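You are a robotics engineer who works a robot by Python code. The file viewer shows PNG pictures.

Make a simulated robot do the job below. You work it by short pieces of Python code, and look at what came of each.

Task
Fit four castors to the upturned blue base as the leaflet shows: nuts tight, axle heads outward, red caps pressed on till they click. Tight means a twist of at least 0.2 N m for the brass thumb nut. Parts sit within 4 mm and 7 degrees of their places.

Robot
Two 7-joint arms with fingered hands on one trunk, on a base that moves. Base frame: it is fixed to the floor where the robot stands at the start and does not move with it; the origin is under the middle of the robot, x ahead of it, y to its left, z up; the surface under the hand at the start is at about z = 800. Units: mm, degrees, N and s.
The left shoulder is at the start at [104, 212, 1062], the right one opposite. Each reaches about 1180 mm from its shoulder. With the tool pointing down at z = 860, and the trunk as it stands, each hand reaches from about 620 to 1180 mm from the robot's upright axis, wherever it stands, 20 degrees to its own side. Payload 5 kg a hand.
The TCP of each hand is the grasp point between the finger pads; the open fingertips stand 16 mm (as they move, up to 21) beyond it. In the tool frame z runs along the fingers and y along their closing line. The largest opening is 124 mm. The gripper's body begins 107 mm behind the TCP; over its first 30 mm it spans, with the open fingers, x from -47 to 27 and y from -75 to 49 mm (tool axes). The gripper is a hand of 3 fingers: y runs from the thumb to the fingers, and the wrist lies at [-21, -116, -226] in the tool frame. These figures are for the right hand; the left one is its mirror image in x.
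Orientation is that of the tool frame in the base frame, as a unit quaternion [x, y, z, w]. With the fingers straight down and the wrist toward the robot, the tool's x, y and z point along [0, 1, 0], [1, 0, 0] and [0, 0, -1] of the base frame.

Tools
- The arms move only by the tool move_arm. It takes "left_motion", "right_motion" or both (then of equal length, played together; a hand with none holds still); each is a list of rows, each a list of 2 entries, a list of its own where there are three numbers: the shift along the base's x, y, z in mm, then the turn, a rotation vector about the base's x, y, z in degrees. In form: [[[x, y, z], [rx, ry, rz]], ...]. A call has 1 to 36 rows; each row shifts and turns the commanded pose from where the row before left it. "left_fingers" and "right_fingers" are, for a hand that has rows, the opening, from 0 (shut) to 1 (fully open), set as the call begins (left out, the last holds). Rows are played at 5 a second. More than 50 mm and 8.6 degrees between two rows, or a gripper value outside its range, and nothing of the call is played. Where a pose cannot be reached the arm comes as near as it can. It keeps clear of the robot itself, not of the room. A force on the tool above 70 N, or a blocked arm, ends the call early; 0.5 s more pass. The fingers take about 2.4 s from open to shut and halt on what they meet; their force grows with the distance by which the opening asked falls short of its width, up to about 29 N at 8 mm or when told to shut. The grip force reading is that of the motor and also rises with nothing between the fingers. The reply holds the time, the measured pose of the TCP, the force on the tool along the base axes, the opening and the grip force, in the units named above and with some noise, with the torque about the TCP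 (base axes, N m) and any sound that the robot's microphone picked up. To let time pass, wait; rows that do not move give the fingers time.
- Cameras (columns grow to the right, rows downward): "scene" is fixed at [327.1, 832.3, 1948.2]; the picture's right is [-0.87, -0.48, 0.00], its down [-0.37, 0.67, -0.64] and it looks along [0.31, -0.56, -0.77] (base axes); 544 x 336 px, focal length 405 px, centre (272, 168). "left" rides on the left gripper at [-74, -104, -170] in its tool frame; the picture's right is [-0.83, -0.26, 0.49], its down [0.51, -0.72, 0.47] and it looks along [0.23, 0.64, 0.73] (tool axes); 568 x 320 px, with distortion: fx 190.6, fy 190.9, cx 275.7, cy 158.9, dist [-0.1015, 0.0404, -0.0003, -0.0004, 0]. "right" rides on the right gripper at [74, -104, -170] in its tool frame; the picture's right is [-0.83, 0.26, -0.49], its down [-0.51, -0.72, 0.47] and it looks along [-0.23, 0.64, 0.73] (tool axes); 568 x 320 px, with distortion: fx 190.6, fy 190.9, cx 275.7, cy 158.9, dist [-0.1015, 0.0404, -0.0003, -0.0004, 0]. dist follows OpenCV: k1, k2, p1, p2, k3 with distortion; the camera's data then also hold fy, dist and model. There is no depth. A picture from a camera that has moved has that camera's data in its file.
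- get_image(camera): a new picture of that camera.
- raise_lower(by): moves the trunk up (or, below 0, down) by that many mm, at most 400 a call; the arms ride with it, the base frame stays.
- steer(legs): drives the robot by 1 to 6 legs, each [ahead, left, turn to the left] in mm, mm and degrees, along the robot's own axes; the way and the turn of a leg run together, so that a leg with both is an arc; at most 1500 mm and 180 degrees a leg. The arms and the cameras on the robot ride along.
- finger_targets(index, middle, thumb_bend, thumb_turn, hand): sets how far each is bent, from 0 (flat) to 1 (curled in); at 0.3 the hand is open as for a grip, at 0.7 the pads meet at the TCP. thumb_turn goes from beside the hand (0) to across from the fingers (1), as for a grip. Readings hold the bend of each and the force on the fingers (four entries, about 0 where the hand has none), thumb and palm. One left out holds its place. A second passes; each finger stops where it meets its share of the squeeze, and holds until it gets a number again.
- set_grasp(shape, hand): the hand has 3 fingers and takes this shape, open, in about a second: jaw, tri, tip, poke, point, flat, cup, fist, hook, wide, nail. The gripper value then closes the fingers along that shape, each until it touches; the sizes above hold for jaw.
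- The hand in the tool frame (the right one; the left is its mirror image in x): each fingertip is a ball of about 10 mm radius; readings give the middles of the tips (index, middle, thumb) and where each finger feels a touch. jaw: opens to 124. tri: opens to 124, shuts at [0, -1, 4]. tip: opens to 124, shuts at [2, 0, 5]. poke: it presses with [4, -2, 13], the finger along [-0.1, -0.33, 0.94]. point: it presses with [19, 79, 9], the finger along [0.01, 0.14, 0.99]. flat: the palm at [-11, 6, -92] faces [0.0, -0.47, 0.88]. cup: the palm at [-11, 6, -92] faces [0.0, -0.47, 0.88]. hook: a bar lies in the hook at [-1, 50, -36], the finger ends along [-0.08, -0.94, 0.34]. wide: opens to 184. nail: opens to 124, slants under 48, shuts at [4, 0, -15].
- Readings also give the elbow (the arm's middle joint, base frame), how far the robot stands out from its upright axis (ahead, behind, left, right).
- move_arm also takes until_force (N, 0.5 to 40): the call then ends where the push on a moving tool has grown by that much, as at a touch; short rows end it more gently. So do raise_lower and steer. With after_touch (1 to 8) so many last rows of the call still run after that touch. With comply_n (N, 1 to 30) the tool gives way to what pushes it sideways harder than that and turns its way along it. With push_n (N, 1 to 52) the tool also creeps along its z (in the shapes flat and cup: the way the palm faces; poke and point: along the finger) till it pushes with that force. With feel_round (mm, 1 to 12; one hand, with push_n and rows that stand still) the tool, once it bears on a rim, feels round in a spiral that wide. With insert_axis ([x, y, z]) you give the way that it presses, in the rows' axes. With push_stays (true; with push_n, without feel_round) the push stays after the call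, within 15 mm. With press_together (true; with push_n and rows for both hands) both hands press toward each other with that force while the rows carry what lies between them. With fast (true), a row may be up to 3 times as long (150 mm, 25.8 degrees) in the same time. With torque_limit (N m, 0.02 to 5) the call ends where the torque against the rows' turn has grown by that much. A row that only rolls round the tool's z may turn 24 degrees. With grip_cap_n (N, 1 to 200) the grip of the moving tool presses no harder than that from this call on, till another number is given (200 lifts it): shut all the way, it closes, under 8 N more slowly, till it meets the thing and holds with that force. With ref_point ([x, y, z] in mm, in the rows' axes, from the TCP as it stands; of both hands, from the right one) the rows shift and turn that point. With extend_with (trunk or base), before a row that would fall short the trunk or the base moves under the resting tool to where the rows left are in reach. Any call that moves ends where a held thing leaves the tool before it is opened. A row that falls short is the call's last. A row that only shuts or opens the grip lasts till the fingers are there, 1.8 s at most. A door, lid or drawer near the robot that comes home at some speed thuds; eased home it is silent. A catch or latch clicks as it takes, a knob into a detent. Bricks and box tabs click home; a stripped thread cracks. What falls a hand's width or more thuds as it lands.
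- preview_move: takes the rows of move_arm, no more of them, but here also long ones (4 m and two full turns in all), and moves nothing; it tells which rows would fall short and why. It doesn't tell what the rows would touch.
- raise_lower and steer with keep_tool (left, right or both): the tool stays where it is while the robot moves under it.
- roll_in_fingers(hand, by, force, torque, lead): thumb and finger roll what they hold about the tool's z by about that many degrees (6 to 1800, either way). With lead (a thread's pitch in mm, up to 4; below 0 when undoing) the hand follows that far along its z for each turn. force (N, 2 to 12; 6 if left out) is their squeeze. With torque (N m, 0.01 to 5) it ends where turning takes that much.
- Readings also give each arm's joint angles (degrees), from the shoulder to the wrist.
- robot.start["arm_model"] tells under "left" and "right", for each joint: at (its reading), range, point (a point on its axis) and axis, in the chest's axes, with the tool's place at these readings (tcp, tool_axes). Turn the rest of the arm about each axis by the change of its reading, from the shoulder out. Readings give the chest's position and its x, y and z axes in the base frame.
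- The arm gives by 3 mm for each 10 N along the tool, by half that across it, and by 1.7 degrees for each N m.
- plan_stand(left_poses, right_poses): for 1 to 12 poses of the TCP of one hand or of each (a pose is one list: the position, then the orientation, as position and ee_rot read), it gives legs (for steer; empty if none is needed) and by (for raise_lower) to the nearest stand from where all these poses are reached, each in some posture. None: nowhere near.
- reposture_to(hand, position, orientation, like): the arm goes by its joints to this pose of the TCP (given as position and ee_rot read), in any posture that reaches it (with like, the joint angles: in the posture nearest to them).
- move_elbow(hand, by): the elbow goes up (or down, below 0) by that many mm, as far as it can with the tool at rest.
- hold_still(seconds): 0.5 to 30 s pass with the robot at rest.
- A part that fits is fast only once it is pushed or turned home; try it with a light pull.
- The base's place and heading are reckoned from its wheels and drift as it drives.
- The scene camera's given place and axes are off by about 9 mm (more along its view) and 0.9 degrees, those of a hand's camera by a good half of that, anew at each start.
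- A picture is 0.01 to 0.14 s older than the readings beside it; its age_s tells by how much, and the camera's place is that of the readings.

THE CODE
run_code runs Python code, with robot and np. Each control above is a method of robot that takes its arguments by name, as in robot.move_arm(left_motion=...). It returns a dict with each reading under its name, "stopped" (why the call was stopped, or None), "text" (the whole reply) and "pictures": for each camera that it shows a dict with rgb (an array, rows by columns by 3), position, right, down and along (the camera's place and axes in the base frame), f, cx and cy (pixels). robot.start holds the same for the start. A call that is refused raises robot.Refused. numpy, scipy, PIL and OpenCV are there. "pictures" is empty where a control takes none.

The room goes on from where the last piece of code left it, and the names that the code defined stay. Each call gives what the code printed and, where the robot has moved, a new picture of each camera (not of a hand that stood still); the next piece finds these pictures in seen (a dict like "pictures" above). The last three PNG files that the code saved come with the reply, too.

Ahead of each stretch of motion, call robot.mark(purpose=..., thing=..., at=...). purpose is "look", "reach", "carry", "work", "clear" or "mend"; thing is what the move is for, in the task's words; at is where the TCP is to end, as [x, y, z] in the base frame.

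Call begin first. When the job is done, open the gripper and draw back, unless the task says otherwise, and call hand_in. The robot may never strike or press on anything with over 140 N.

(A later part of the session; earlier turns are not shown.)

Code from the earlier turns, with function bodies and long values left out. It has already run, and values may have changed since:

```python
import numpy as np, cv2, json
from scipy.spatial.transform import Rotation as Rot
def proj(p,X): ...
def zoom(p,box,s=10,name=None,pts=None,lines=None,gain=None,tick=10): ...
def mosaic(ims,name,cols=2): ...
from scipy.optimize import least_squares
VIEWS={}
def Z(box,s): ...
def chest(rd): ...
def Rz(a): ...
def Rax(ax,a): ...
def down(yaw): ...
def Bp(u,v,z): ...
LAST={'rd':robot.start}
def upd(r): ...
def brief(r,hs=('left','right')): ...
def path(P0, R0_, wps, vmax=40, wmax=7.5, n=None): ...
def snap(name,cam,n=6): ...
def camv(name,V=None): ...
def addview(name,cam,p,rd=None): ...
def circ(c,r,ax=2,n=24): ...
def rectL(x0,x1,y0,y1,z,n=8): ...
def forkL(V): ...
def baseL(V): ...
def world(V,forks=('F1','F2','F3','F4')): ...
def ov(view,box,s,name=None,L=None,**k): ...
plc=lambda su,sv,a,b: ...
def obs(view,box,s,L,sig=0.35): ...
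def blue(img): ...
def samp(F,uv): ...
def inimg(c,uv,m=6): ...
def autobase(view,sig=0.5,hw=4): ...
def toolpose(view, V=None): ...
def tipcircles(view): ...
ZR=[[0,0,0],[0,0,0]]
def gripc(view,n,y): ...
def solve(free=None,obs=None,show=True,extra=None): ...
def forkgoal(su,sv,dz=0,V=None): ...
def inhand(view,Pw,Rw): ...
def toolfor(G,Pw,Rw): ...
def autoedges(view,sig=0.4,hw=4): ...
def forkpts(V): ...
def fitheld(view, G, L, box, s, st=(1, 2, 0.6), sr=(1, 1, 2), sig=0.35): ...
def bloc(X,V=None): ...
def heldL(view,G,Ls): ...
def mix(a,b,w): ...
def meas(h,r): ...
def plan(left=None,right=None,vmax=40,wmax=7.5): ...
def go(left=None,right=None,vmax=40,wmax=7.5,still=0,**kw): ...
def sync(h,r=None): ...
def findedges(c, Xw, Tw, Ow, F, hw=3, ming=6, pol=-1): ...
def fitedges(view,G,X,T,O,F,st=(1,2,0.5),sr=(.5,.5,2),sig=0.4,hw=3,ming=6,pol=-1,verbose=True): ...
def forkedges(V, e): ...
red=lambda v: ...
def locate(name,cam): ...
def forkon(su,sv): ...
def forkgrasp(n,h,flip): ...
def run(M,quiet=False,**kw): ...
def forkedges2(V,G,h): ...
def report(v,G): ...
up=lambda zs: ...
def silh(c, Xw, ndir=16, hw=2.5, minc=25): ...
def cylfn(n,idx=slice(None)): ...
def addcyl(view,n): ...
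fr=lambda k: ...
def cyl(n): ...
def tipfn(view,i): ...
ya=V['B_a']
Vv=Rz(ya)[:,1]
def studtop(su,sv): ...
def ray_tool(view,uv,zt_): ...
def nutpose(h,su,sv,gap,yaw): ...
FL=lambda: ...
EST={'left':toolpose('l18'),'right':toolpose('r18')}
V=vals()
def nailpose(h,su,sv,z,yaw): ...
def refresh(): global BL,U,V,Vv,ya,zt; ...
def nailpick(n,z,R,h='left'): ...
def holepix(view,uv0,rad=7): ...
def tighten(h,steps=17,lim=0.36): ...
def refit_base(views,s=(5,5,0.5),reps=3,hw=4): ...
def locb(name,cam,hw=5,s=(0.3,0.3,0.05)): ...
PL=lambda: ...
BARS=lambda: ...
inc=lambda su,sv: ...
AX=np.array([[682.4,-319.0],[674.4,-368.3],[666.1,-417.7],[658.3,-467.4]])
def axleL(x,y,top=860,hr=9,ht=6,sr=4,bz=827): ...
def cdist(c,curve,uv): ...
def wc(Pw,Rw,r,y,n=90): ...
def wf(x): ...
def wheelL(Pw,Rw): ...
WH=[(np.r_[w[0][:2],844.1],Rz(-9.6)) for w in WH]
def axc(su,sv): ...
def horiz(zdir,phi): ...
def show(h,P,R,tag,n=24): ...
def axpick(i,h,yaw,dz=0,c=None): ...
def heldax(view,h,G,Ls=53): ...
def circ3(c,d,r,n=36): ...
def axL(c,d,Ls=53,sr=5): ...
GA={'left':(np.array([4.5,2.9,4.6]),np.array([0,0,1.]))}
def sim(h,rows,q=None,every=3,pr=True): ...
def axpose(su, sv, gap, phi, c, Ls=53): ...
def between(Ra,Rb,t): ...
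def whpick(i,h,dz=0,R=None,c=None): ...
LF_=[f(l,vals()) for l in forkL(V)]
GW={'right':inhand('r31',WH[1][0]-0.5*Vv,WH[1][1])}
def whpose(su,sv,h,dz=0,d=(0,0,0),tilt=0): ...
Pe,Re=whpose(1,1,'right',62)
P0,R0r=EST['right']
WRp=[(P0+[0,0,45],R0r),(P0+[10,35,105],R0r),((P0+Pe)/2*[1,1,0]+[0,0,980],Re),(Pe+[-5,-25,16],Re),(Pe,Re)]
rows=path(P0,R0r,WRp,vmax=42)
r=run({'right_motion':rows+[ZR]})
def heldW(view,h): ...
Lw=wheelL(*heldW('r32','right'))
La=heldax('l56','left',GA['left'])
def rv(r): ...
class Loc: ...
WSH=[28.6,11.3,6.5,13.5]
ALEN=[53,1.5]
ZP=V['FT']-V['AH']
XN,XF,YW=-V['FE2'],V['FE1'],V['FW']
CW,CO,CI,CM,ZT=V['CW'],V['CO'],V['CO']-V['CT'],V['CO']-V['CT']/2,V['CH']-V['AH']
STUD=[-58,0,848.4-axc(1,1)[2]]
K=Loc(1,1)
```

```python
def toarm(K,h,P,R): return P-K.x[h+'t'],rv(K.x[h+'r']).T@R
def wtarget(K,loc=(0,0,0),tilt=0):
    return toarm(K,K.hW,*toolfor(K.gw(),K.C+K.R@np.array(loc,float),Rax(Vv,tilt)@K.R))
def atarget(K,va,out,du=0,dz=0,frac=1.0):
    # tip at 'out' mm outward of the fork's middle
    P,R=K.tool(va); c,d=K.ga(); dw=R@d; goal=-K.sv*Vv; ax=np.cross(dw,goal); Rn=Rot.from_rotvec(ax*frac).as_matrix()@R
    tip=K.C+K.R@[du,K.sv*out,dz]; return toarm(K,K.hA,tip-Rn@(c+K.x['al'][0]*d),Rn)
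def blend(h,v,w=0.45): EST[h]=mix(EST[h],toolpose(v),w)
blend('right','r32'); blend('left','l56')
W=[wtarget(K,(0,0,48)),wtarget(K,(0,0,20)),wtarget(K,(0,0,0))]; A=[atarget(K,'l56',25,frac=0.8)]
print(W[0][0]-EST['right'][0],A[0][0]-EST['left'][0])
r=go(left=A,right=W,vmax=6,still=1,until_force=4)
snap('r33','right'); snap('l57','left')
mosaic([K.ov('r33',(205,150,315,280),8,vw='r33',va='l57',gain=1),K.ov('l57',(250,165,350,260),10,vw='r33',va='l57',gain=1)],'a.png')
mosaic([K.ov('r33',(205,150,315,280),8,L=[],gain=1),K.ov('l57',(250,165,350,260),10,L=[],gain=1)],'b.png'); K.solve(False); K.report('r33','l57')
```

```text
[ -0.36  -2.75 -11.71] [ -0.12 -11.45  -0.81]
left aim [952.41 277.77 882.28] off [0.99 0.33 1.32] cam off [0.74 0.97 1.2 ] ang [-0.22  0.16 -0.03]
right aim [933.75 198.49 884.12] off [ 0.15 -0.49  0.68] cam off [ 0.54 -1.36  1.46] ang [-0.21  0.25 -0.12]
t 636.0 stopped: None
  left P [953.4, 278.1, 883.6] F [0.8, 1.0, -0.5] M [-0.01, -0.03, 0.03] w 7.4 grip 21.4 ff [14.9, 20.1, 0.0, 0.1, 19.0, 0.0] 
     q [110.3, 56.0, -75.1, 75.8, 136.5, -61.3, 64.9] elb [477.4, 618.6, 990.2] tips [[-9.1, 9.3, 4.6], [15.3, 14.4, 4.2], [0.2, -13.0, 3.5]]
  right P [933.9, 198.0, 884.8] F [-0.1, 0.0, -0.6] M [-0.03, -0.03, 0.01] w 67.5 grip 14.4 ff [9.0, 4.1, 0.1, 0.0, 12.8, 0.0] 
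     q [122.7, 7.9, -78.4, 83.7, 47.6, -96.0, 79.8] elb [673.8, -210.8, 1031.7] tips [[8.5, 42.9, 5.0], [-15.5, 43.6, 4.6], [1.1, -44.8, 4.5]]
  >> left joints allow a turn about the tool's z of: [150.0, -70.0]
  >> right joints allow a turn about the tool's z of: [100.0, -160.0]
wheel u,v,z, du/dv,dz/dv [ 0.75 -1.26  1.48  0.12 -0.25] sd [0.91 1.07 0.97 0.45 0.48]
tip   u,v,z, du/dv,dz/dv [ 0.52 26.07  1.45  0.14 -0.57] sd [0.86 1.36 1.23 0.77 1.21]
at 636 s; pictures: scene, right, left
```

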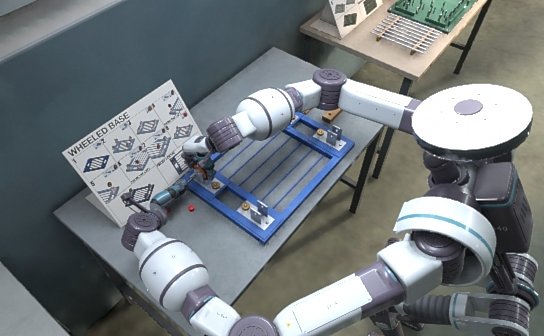

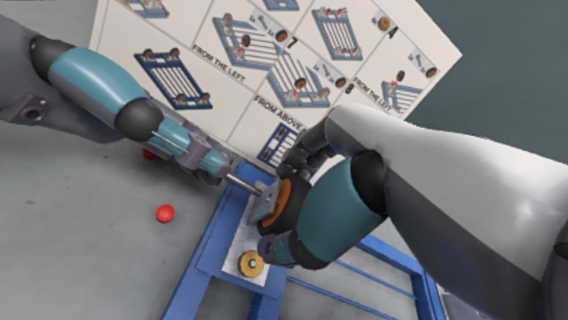

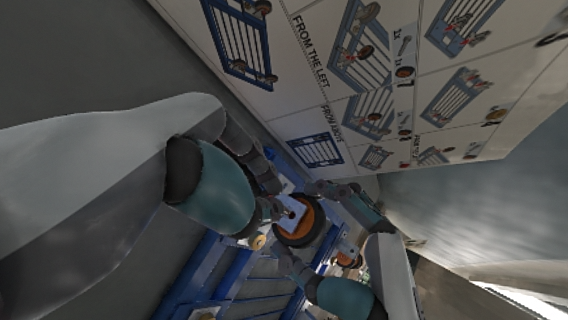

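```python
mosaic([K.ov('r33',(205,150,315,280),8,vw='r33',va='l57',gain=1),K.ov('l57',(250,165,350,260),10,vw='r33',va='l57',gain=1)],'a2.png')
zoom(camv('r33'),(215,155,305,290),9,'b2.png',gain=1); zoom(camv('l57'),(250,160,340,255),12,'c2.png',gain=1)
```

```text
at 636 s; pictures: b2.png, c2.png
```

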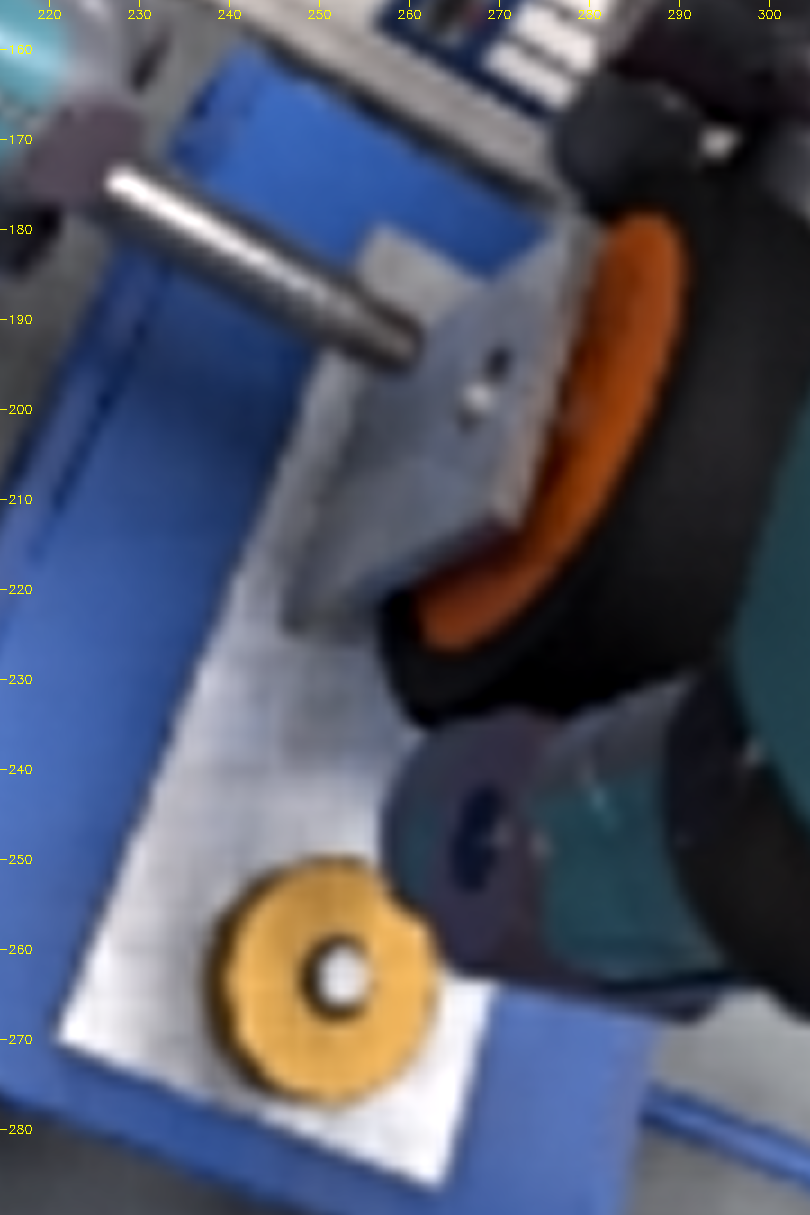

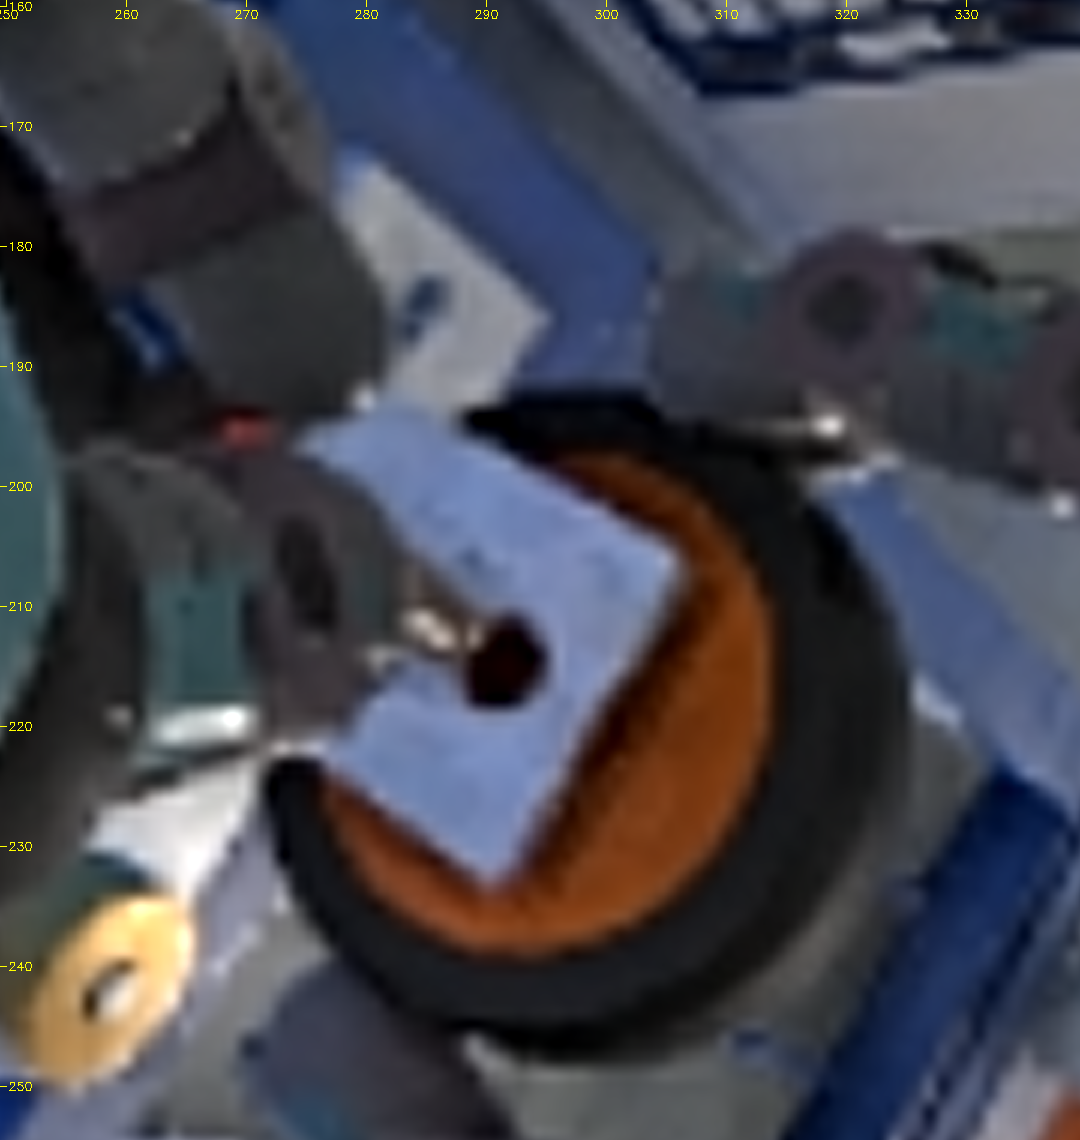

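```python
K.add('r33',(215,155),9,[('p',[XN,YW,ZP],(57,1043)),('p',[XN,-YW,ZP],(440,1190)),('p',[XF,YW,ZP],(378,224)),('p',STUD,(343,975),0.5),('p',[-CW,CO,ZP],(282,625),.6),('p',[CW,CM,ZT],(580,205),.8),('p',[-CW,CM,ZT],(508,523),.6),('p',[0,CO,0],(480,385),.5),
 ('o',1,[(650,212),(686,260),(672,360),(620,490),(540,595),(460,648),(420,620)]),('ax',0,[(112,192),(260,272),(405,346)],0.4),('tip',0,(418,353),0.8)],other='l57')
K.add('l57',(250,160),12,[('p',[XF,-YW,ZP],(552,318),.5),('p',[0,CM,0],(502,663)),('p',STUD,(118,995),.5),('p',[CW,CI,ZT],(690,558),.5),('p',[-CW,CI,ZT],(502,895),.5),
 ('o',1,[(600,449),(700,495),(760,590),(772,690),(745,800),(680,890),(590,942),(500,953),(410,922),(340,845)]),('ax',0,[(440,618)],0.5)],other='r33')
K.solve(); K.report('r33','l57')
mosaic([K.ov('r33',(215,155,305,290),7,vw='r33',va='l57',gain=1),K.ov('l57',(250,165,350,260),9,vw='r33',va='l57',gain=1)],'a.png')
```

```text
cost 36.9 n 115 {'wt': [0.37, -0.14, 0.34], 'wr': [-0.01, 0.66, -0.02], 'wo': [28.48, 11.39, 6.4, 13.48], 'ac': [5.29, 1.66, 4.02], 'ad': [-0.21, -1.45], 'al': [53.09], 'rightt': [1.16, 1.1, -1.86], 'rightr': [0.07, -0.21, -0.09], 'leftt': [-0.59, -1.61, 0.03], 'leftr': [-0.17, 0.1, 0.25]}
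 big l54 tip 3 [-1.3  0.2]
 big r33 p [-58, 0, np.float64(-30.79320130359622)] [ 1.1 -0.1]
 big r33 p [np.float64(19.794090948741307), np.float64(17.111929391965717), np.float64(12.453193339928795)] [0.9 2. ]
wheel u,v,z, du/dv,dz/dv [-0.51 -0.86  0.94  0.16 -0.02] sd [0.25 0.49 0.42 0.37 0.4 ]
tip   u,v,z, du/dv,dz/dv [ 0.57 26.81 -0.39 -0.25 -0.58] sd [0.38 0.79 0.78 0.65 1.07]
at 636 s; pictures: a.png
```

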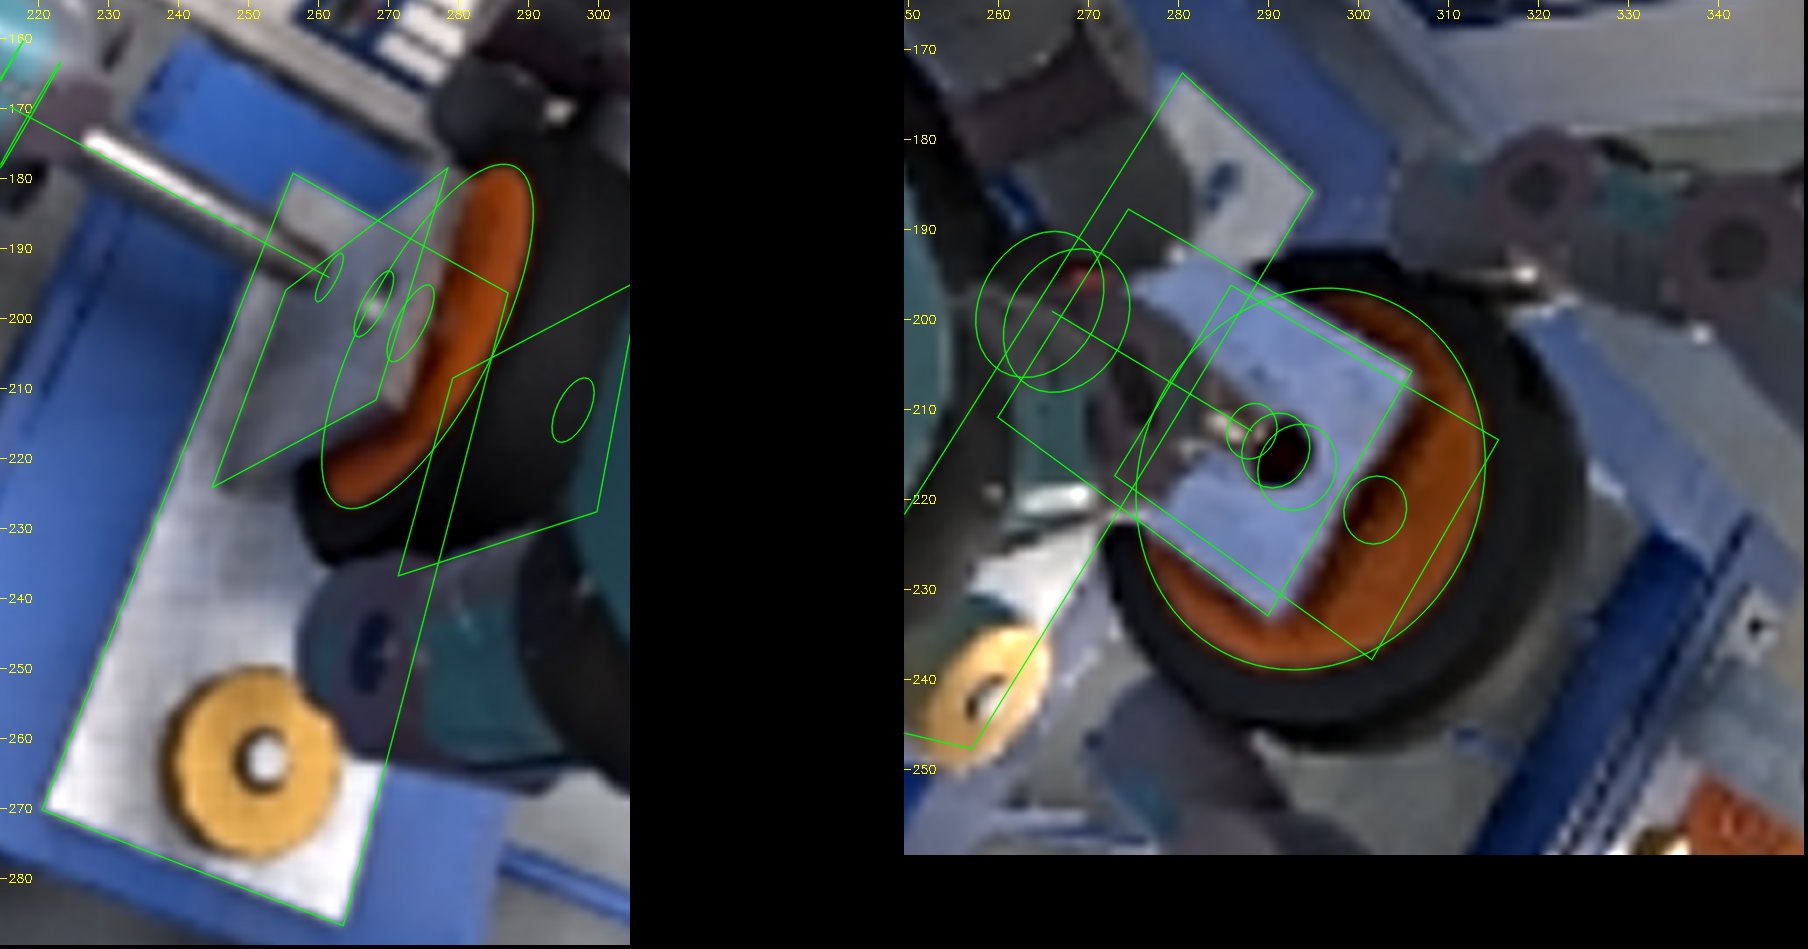

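```python
blend('right','r33',0.6); blend('left','l57',0.4)
A=[atarget(K,'l57',16,frac=0.5),atarget(K,'l57',-22,frac=0.5)]
robot.mark(purpose='work',thing='axle',at=A[-1][0].tolist())
rowsA=path(*EST['left'],A,vmax=4.5); rowsW=path(*EST['right'],[wtarget(K,(0,-0.3,0))],n=2); rowsW+=[ZR]*(len(rowsA)-2)
print(len(rowsA),np.sum([x[0] for x in rowsW],0))
r=run({'left_motion':rowsA,'right_motion':rowsW},until_force=5)
snap('r34','right'); snap('l58','left'); K.view('r34'); K.view('l58'); K.solve(False); K.report('r34','l58')
mosaic([K.ov('r34',(205,150,315,280),7,vw='r34',va='l58',gain=1),K.ov('r34',(205,150,315,280),7,L=[],gain=1)],'a.png')
```

```text
13 [ 0.18  0.42 -0.63]
left aim [944.22 231.01 883.35] off [-0.12 -1.51 -0.05] cam off [-0.79 -1.01  0.49] ang [-0.37  0.15  0.26]
right aim [934.31 197.96 884.52] off [ 0.09 -0.66 -0.92] cam off [-0.11 -0.97  0.7 ] ang [-0.03 -0.04 -0.22]
t 639.0 stopped: None
  left P [944.1, 229.5, 883.3] F [0.1, 0.8, 2.8] M [-0.04, -0.01, -0.01] w 7.6 grip 22.0 ff [13.5, 18.1, 0.0, 0.0, 20.5, 0.0] 
     q [110.9, 55.4, -76.7, 81.0, 135.0, -56.4, 68.8] elb [480.6, 613.5, 986.0] tips [[-7.6, 9.5, 4.2], [15.3, 14.4, 4.2], [0.2, -13.0, 3.5]]
  right P [934.4, 197.3, 883.6] F [-0.2, 0.3, -1.7] M [-0.01, 0.02, -0.02] w 67.6 grip 13.9 ff [8.9, 4.6, 0.0, 0.1, 13.0, 0.0] 
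     q [122.8, 7.8, -78.4, 83.6, 47.5, -96.0, 79.8] elb [671.7, -211.3, 1034.3] tips [[8.5, 42.9, 5.0], [-15.5, 43.6, 4.6], [-0.5, -44.4, 3.6]]
  >> left joints allow a turn about the tool's z of: [160.0, -80.0]
  >> right joints allow a turn about the tool's z of: [100.0, -160.0]
wheel u,v,z, du/dv,dz/dv [ 0.05 -1.27  0.7   0.22 -0.03] sd [0.77 0.89 0.82 0.37 0.41]
tip   u,v,z, du/dv,dz/dv [ -0.35 -23.17   0.88  -0.38  -0.68] sd [0.78 1.04 1.03 0.65 1.07]
at 639 s; pictures: scene, left, a.png
```

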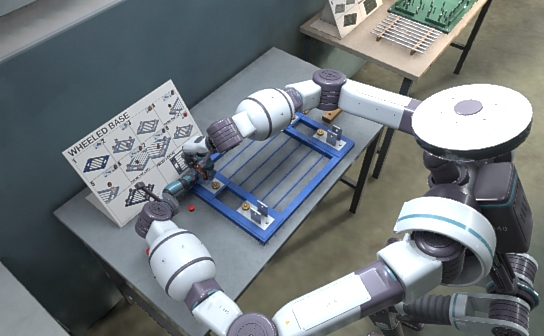

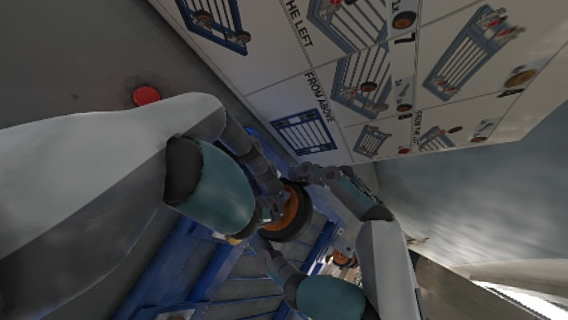

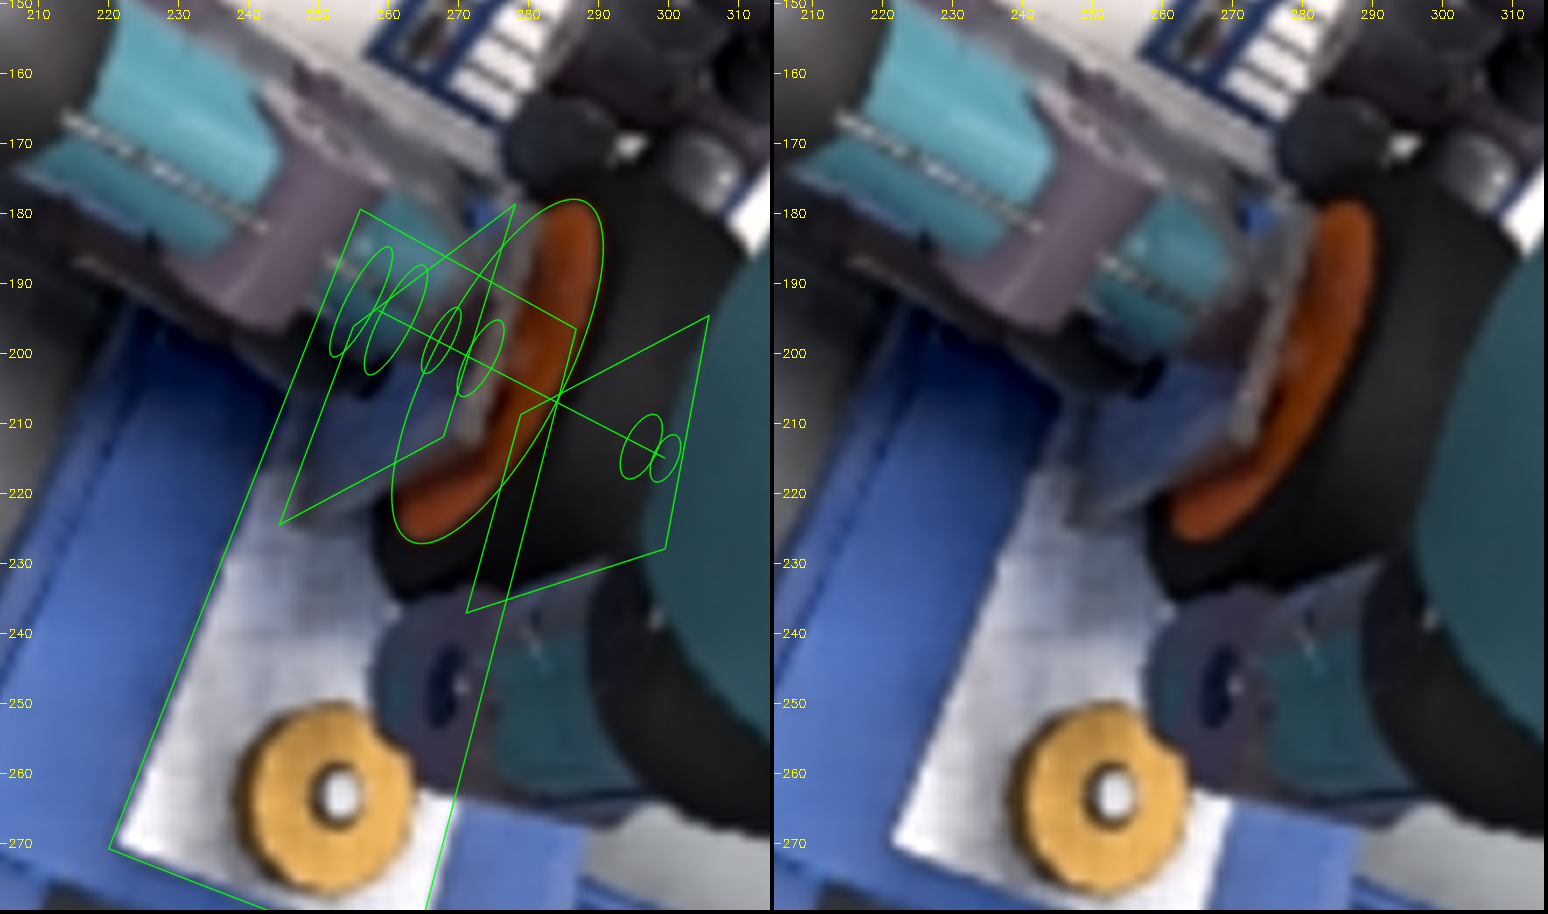

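```python
def mv(v,n=1): return [[(np.array(v,float)/n).tolist(),[0,0,0]]]*n
def pushhome(K,left_to_go=8):
    h=K.hA; o=K.sv*Vv; k=h+'_motion'
    run({k:[ZR]*2+mv(4*o)+mv(6*o)+mv(3*o)},quiet=True,**{h+'_fingers':0.15})
    P1=EST[h][0].copy()
    r=run({k:[ZR]*2+mv(-(left_to_go+6)*o,7)},until_force=4,grip_cap_n=14,**{h+'_fingers':0})
    print('pushed',(P1-EST[h][0])@o, r[h+'_touch']); return r
r=pushhome(K)
snap('r35','right'); snap('l59','left'); K.view('r35'); K.view('l59'); K.solve(False); print(K.loc(K.tool('l59')[0]),K.loc(K.tool('l58')[0]))
mosaic([K.ov('r35',(225,160,305,240),10,L=[],gain=1),K.ov('l59',(240,160,320,240),10,L=[],gain=1)],'a.png')
```

```text
left aim [943.65 229.77 883.35] off [ 2.45  5.53 -0.55] cam off [2.32 4.4  0.08] ang [-0.14  0.03  0.06]
t 644.2 stopped: stopped in row 9 (left hand): the force on the tool changed by as much as was asked; the commanded pose now lies on the row's line, as far along as the tool got
  left P [946.1, 235.3, 882.8] F [0.2, 0.7, 0.1] M [0.05, -0.02, -0.03] w 0.0 grip 8.7 ff [0.1, 2.5, 0.0, 0.0, 0.1, 0.0] 
     q [110.5, 55.4, -75.9, 80.5, 134.7, -57.1, 68.6] elb [479.8, 616.3, 986.0] tips [[-7.8, 6.0, 4.8], [14.6, 2.8, 2.5], [0.3, -6.9, 2.9]]
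  >> left joints allow a turn about the tool's z of: [160.0, -80.0]
  >> stopped in row 9 (left hand): the force on the tool changed by as much as was asked; the commanded pose now lies on the row's line, as far along as the tool got
pushed 8.686523699455014 [None, [9.1, -0.9, 11.0], None]
[ 4.38 38.49  4.27] [ 2.63 33.94  4.68]
at 644 s; pictures: scene, left, a.png
```

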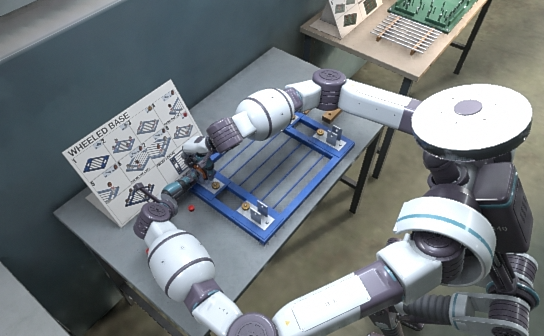

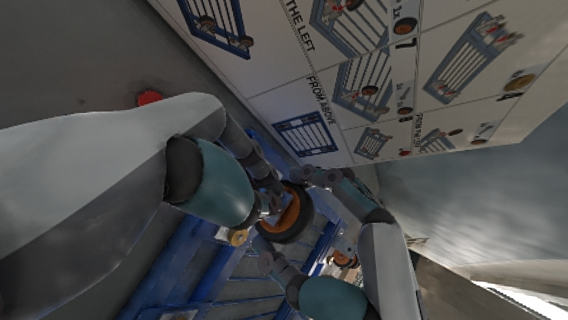

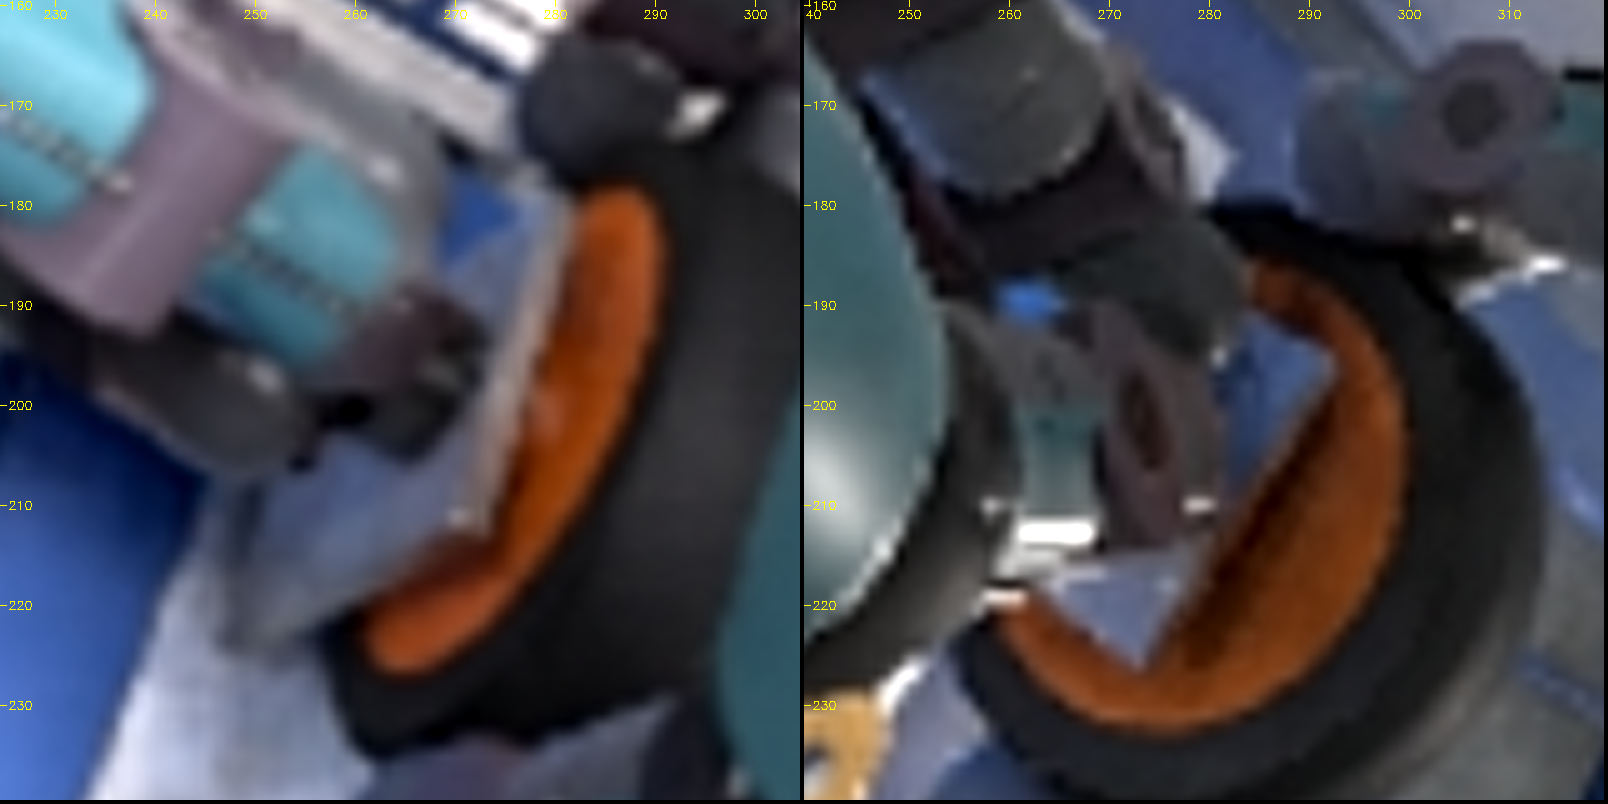

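```python
def headL(K,g=0): return [K.F(circ([0,CO+g,0],9,1)),K.F(circ([0,CO+g+6,0],9,1))]
K.add('r35',(225,160),10,[('p',[-CW,CO,ZP],(222,650),.6),('p',[-CW,CM,ZT],(475,525),.5),('p',[CW,CM,ZT],(560,195),.8)]); K.solve(False)
mosaic([K.ov('r35',(245,175,290,220),18,L=K.lines()+headL(K),gain=1),K.ov('r35',(245,175,290,220),18,L=[],gain=1)],'a.png')
```

```text
at 644 s; pictures: a.png
```

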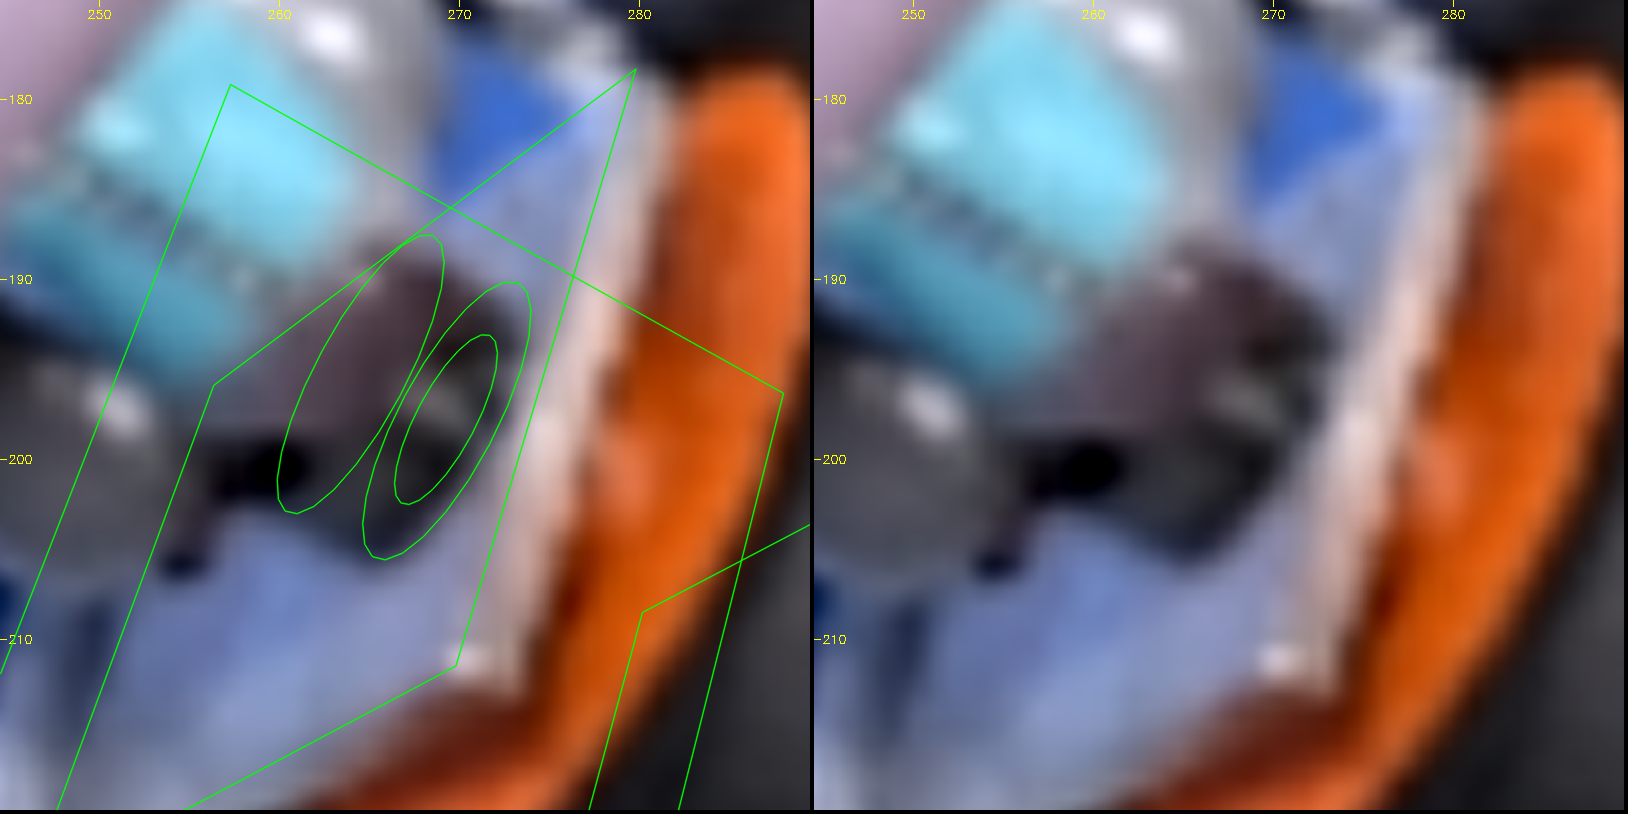

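```python
TH=35; dT=np.array([np.sin(np.radians(TH)),0,np.cos(np.radians(TH))]); RT=Rax([0,1,0],-TH)
print(RT.T@[0,0,1],dT)
def tpick(i,yaw,dz=0,c=(1.5,-0.5,4.0)):
    R=down(yaw)@RT; return np.r_[AX[i],857+dz]-R@np.array(c),R
def tins(su,sv,out,phi,dz=0,c=(1.5,-0.5,4.0)):
    R=horiz(-sv*Vv,phi)@RT; return axc(su,sv)+sv*Vv*(out+53)+[0,0,dz]-R@np.array(c),R
rd=LAST['rd']; cp,cR=chest(rd)
for y in (0,30,60,90): show('right',*tpick(3,ya+y),f'pick {y}')
for ph in (20,40,55): show('right',*tins(1,-1,30,ph),f'ins {ph}')
P0,R0r=EST['right']; Ph,Rh=tpick(3,ya+55,55)
WRp=[(P0+[0,-4,30],R0r),(P0+[-15,-70,75],between(R0r,Rh,0.06)),(np.array([790,-140,985.]),between(R0r,Rh,0.5)),(Ph+[15,45,35],between(R0r,Rh,0.93)),(Ph,Rh)]
rows=path(P0,R0r,WRp,vmax=42); o=sim('right',rows,every=2); print(robot.preview_move(right_motion=rows)['text'])
```

```text
[0.57 0.   0.82] [0.57 0.   0.82]
pick 0 right 12 mg 7 q [  54.   77.  -12.  137.   35. -104.   36.] elb [ 261. -645.  965.] wr [ 565. -336. 1058.] elbz (650, 1071)
pick 30 right 16 mg 4 q [ 43. 122. -25. 140.  34. -43.  52.] elb [ 203. -593. 1311.] wr [ 512. -400. 1058.] elbz (653, 1431)
pick 60 right 10 mg 10 q [ 86. 111. -60. 134.  72. -28. -20.] elb [  99. -639. 1172.] wr [ 498. -483. 1058.] elbz (667, 1426)
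pick 90 right 10 mg 21 q [114. 107. -80. 123. 121. -43. -90.] elb [  94. -649. 1096.] wr [ 527. -561. 1058.] elbz (693, 1356)
ins 20 right 15 mg 41 q [ 86.  75. -46. 103. 106. -50.  54.] elb [ 321. -636.  987.] wr [ 739. -495. 1025.] elbz (712, 1346)
ins 40 right 9 mg 45 q [ 93.  69. -49.  94. 110. -70.  63.] elb [ 369. -618.  975.] wr [ 792. -504. 1040.] elbz (763, 1329)
ins 55 right 8 mg 38 q [109.  67. -68.  86. 120. -77.  66.] elb [ 403. -609. 1011.] wr [ 834. -511. 1038.] elbz (844, 1229)
0 [934. 196. 906.] q [124.   8. -78.  84.  49. -97.  79.] e 0.3 elb [ 672. -212. 1046.] wr [ 818.  197. 1132.] tip [934. 195. 848.]
2 [924. 145. 954.] q [127.  14. -75.  90.  51. -99.  75.] e 0.0 elb [ 667. -259. 1070.] wr [ 806.  148. 1180.] tip [924. 143. 896.]
4 [900.  75. 969.] q [127.  22. -75.  99.  53. -99.  69.] e 0.0 elb [ 650. -329. 1077.] wr [ 777.   80. 1192.] tip [901.  69. 911.]
6 [865.   4. 978.] q [128.  32. -74. 110.  55. -99.  63.] e 0.0 elb [ 620. -401. 1081.] wr [ 736.   10. 1197.] tip [869.  -6. 921.]
8 [825. -69. 983.] q [128.  42. -73. 119.  56. -97.  56.] e 0.0 elb [ 574. -472. 1082.] wr [ 691.  -61. 1199.] tip [832. -82. 927.]
10 [ 789. -142.  985.] q [128.  52. -72. 127.  58. -93.  46.] e 0.0 elb [ 513. -539. 1080.] wr [ 650. -134. 1197.] tip [ 798. -157.  930.]
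12 [ 757. -216.  983.] q [127.  64. -71. 133.  61. -87.  35.] e 0.0 elb [ 432. -597. 1077.] wr [ 612. -209. 1191.] tip [ 768. -234.  929.]
14 [ 724. -291.  976.] q [125.  78. -70. 136.  64. -78.  22.] e 0.0 elb [ 331. -641. 1074.] wr [ 574. -286. 1181.] tip [ 739. -312.  924.]
16 [ 694. -364.  964.] q [124.  91. -70. 137.  68. -67.   6.] e 0.0 elb [ 224. -660. 1076.] wr [ 540. -362. 1166.] tip [ 713. -386.  914.]
18 [ 669. -432.  946.] q [122. 102. -73. 136.  73. -55. -11.] e 0.0 elb [ 133. -656. 1082.] wr [ 510. -432. 1145.] tip [ 691. -455.  898.]
20 [ 658. -466.  916.] q [120. 107. -77. 135.  74. -48. -20.] e 0.5 elb [  93. -649. 1088.] wr [ 497. -468. 1113.] tip [ 681. -490.  869.]
every row is in reach
right fingertips at the last pose, as now bent (base frame): [[686.0, -433.0, 907.0], [700.0, -446.0, 920.0], [628.0, -499.0, 912.0]]
at 644 s; pictures: scene
```

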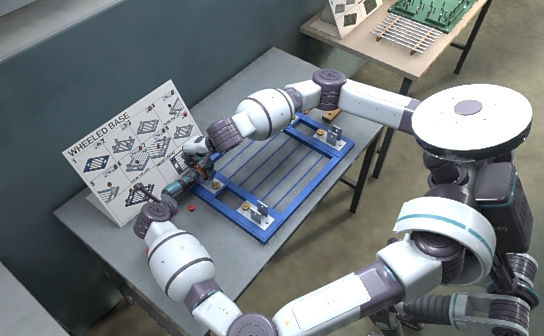

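```python
P0,R0r=EST['right']; Ph,Rh=tpick(3,ya+65,50)
WRp=[(P0+[0,-3,30],R0r),(P0+[-15,-70,75],between(R0r,Rh,0.06)),(np.array([800,-140,985.]),between(R0r,Rh,0.5)),(Ph+[18,45,35],between(R0r,Rh,0.93)),(Ph,Rh)]
rows=path(P0,R0r,WRp,vmax=42)
robot.mark(purpose='reach',thing='axle',at=tpick(3,ya+65)[0].tolist())
r=run({'right_motion':[ZR]*2+rows},right_fingers=0.73,grip_cap_n=200)
r=upd(robot.set_grasp(shape='tip',hand='right')); brief(r)
snap('r36','right'); snap('l60','left'); snap('s30','scene')
L=sum([axleL(*a,sr=5) for a in AX],[])
ov('r36',(170,110,350,290),5,'a.png',L=L); zoom(camv('l60'),(240,160,330,250),8,'b.png',gain=1)
```

```text
right aim [ 657.72 -466.38  911.14] off [-1.02  1.38 -2.64] cam off [-0.67 -0.11 -0.98] ang [ 0.17  0.07 -0.02]
t 650.3 stopped: None
  right P [656.7, -465.0, 908.5] F [-0.2, -0.1, -0.2] M [-0.01, -0.01, -0.01] w 91.5 grip 0.2 ff [0.0, 0.1, 0.1, 0.0, 0.0, 0.0] 
     q [118.2, 107.9, -76.9, 132.1, 87.4, -42.8, -38.9] elb [81.8, -647.6, 1092.0] tips [[7.7, 54.4, 5.2], [-15.9, 55.0, 4.6], [-0.6, -56.0, 4.1]]
  >> right joints allow a turn about the tool's z of: [50.0, -150.0]
t 651.2 stopped: None
  left P [945.6, 235.6, 882.8] F [0.1, 3.8, 0.6] M [-0.01, -0.02, -0.07] w 0.0 grip 12.9 ff [0.0, 3.4, 0.0, 0.0, 0.1, 0.0] 
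     q [110.5, 55.4, -76.0, 80.7, 134.4, -56.8, 68.5] elb [478.8, 612.9, 987.0] tips [[-7.8, 4.0, 4.4], [15.1, 3.0, 3.9], [1.1, -9.6, 4.2]]
  right P [656.7, -464.7, 909.0] F [0.2, 1.2, 0.3] M [-0.02, 0.01, 0.0] w 115.9 grip 0.1 ff [0.0, 0.0, 0.0, 0.1, 0.0, 0.1] 
     q [118.3, 107.9, -76.8, 132.2, 87.3, -42.9, -38.7] elb [85.6, -648.4, 1095.0] tips [[-0.5, 70.1, 4.2], [-13.3, -4.1, -52.1], [0.2, -72.0, 1.6]]
at 653 s; pictures: scene, right, a.png, b.png
```

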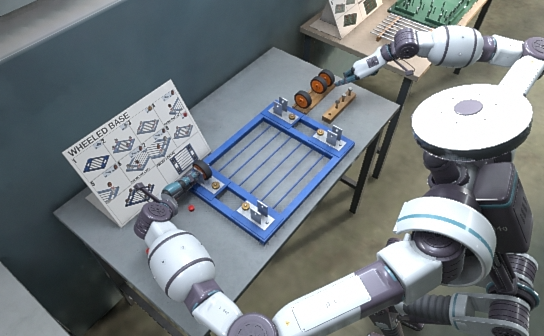

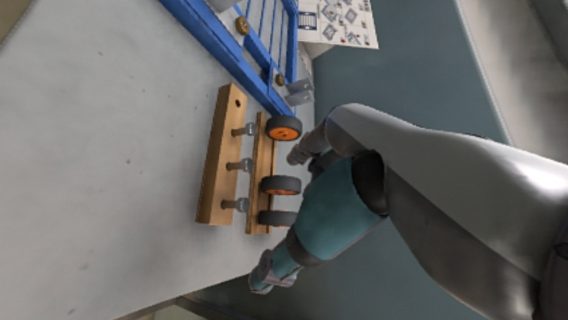

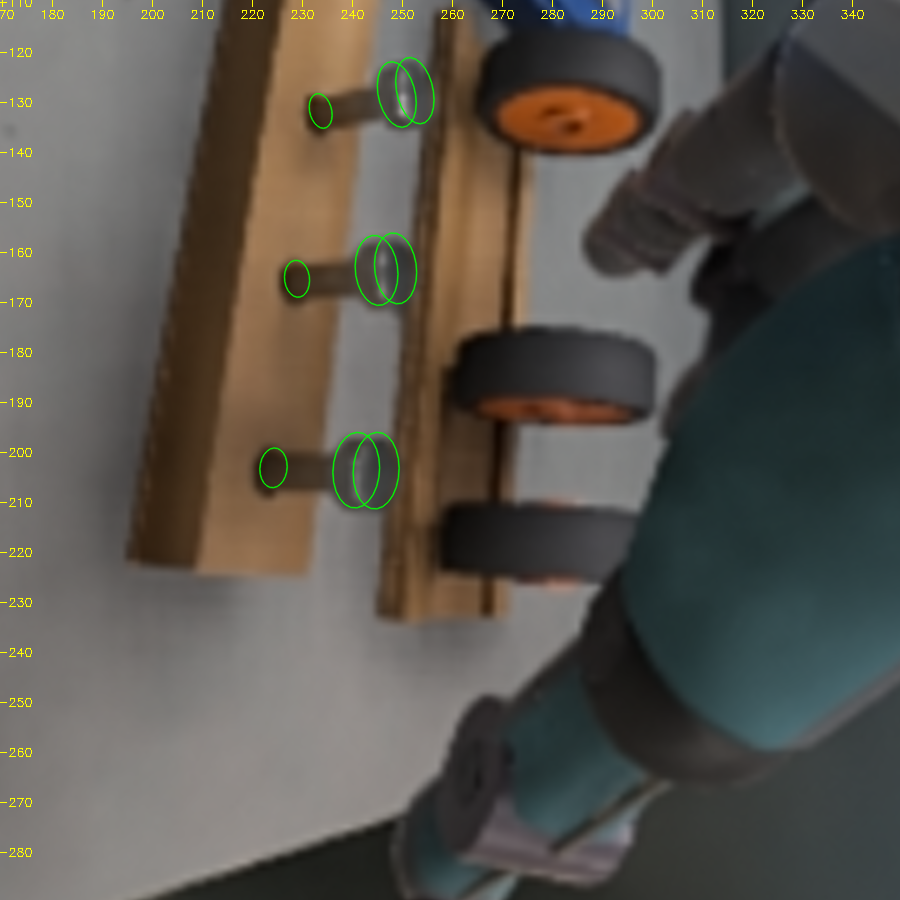

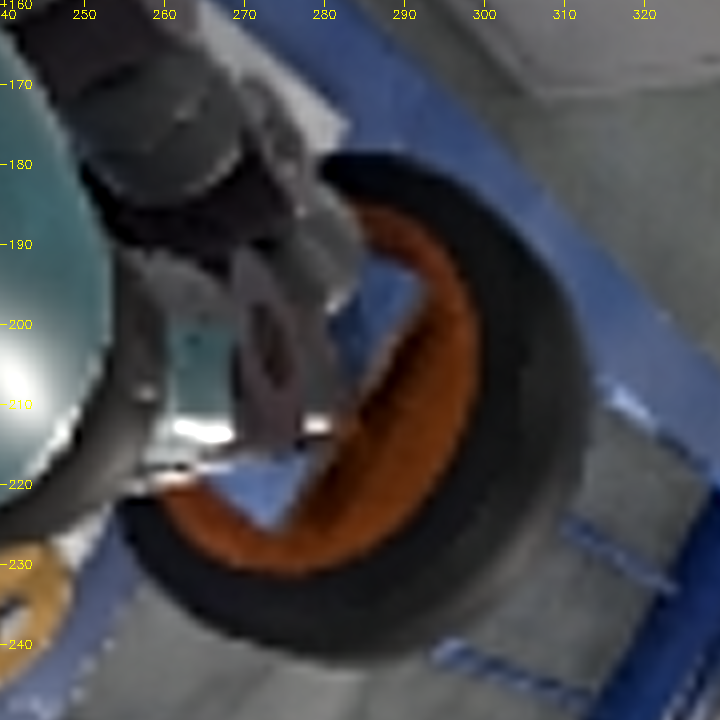

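```python
blend('right','r36',0.5)
Pg,Rg=tpick(3,ya+65,c=(1.0,-0.3,3.8)); Pg=Pg+[-0.1,-0.4,0]
rows=path(*EST['right'],[(Pg+[0,0,19],Rg)],n=9)+up([-7,-7,-5])+[ZR]
r=run({'right_motion':rows},right_fingers=0.24)
snap('r37','right')
ov('r37',(235,150,325,240),10,'a.png',L=sum([axleL(*a,sr=5) for a in AX],[])+tipcircles('r37'),gain=1)
P,R=toolpose('r37'); print(R.T@(np.r_[AX[3],857]-P))
```

```text
right aim [ 657.26 -466.77  860.69] off [ 0.94 -0.33  0.51] cam off [ 2.22 -0.99  0.34] ang [ 0.17 -0.01 -0.04]
t 657.4 stopped: None
  right P [658.2, -467.1, 861.2] F [0.1, 0.3, 0.3] M [0.0, 0.02, 0.01] w 32.2 grip 0.1 ff [0.0, 0.0, 0.1, 0.1, 0.0, 0.0] 
     q [115.4, 107.9, -81.4, 132.3, 82.0, -36.8, -37.4] elb [85.2, -650.3, 1091.5] tips [[1.6, 23.9, 5.3], [-13.6, -4.2, -55.8], [0.2, -26.6, 2.4]]
  >> right joints allow a turn about the tool's z of: [50.0, -180.0]
[ 3.26 -0.4   2.63]
at 657 s; pictures: scene, right, a.png
```

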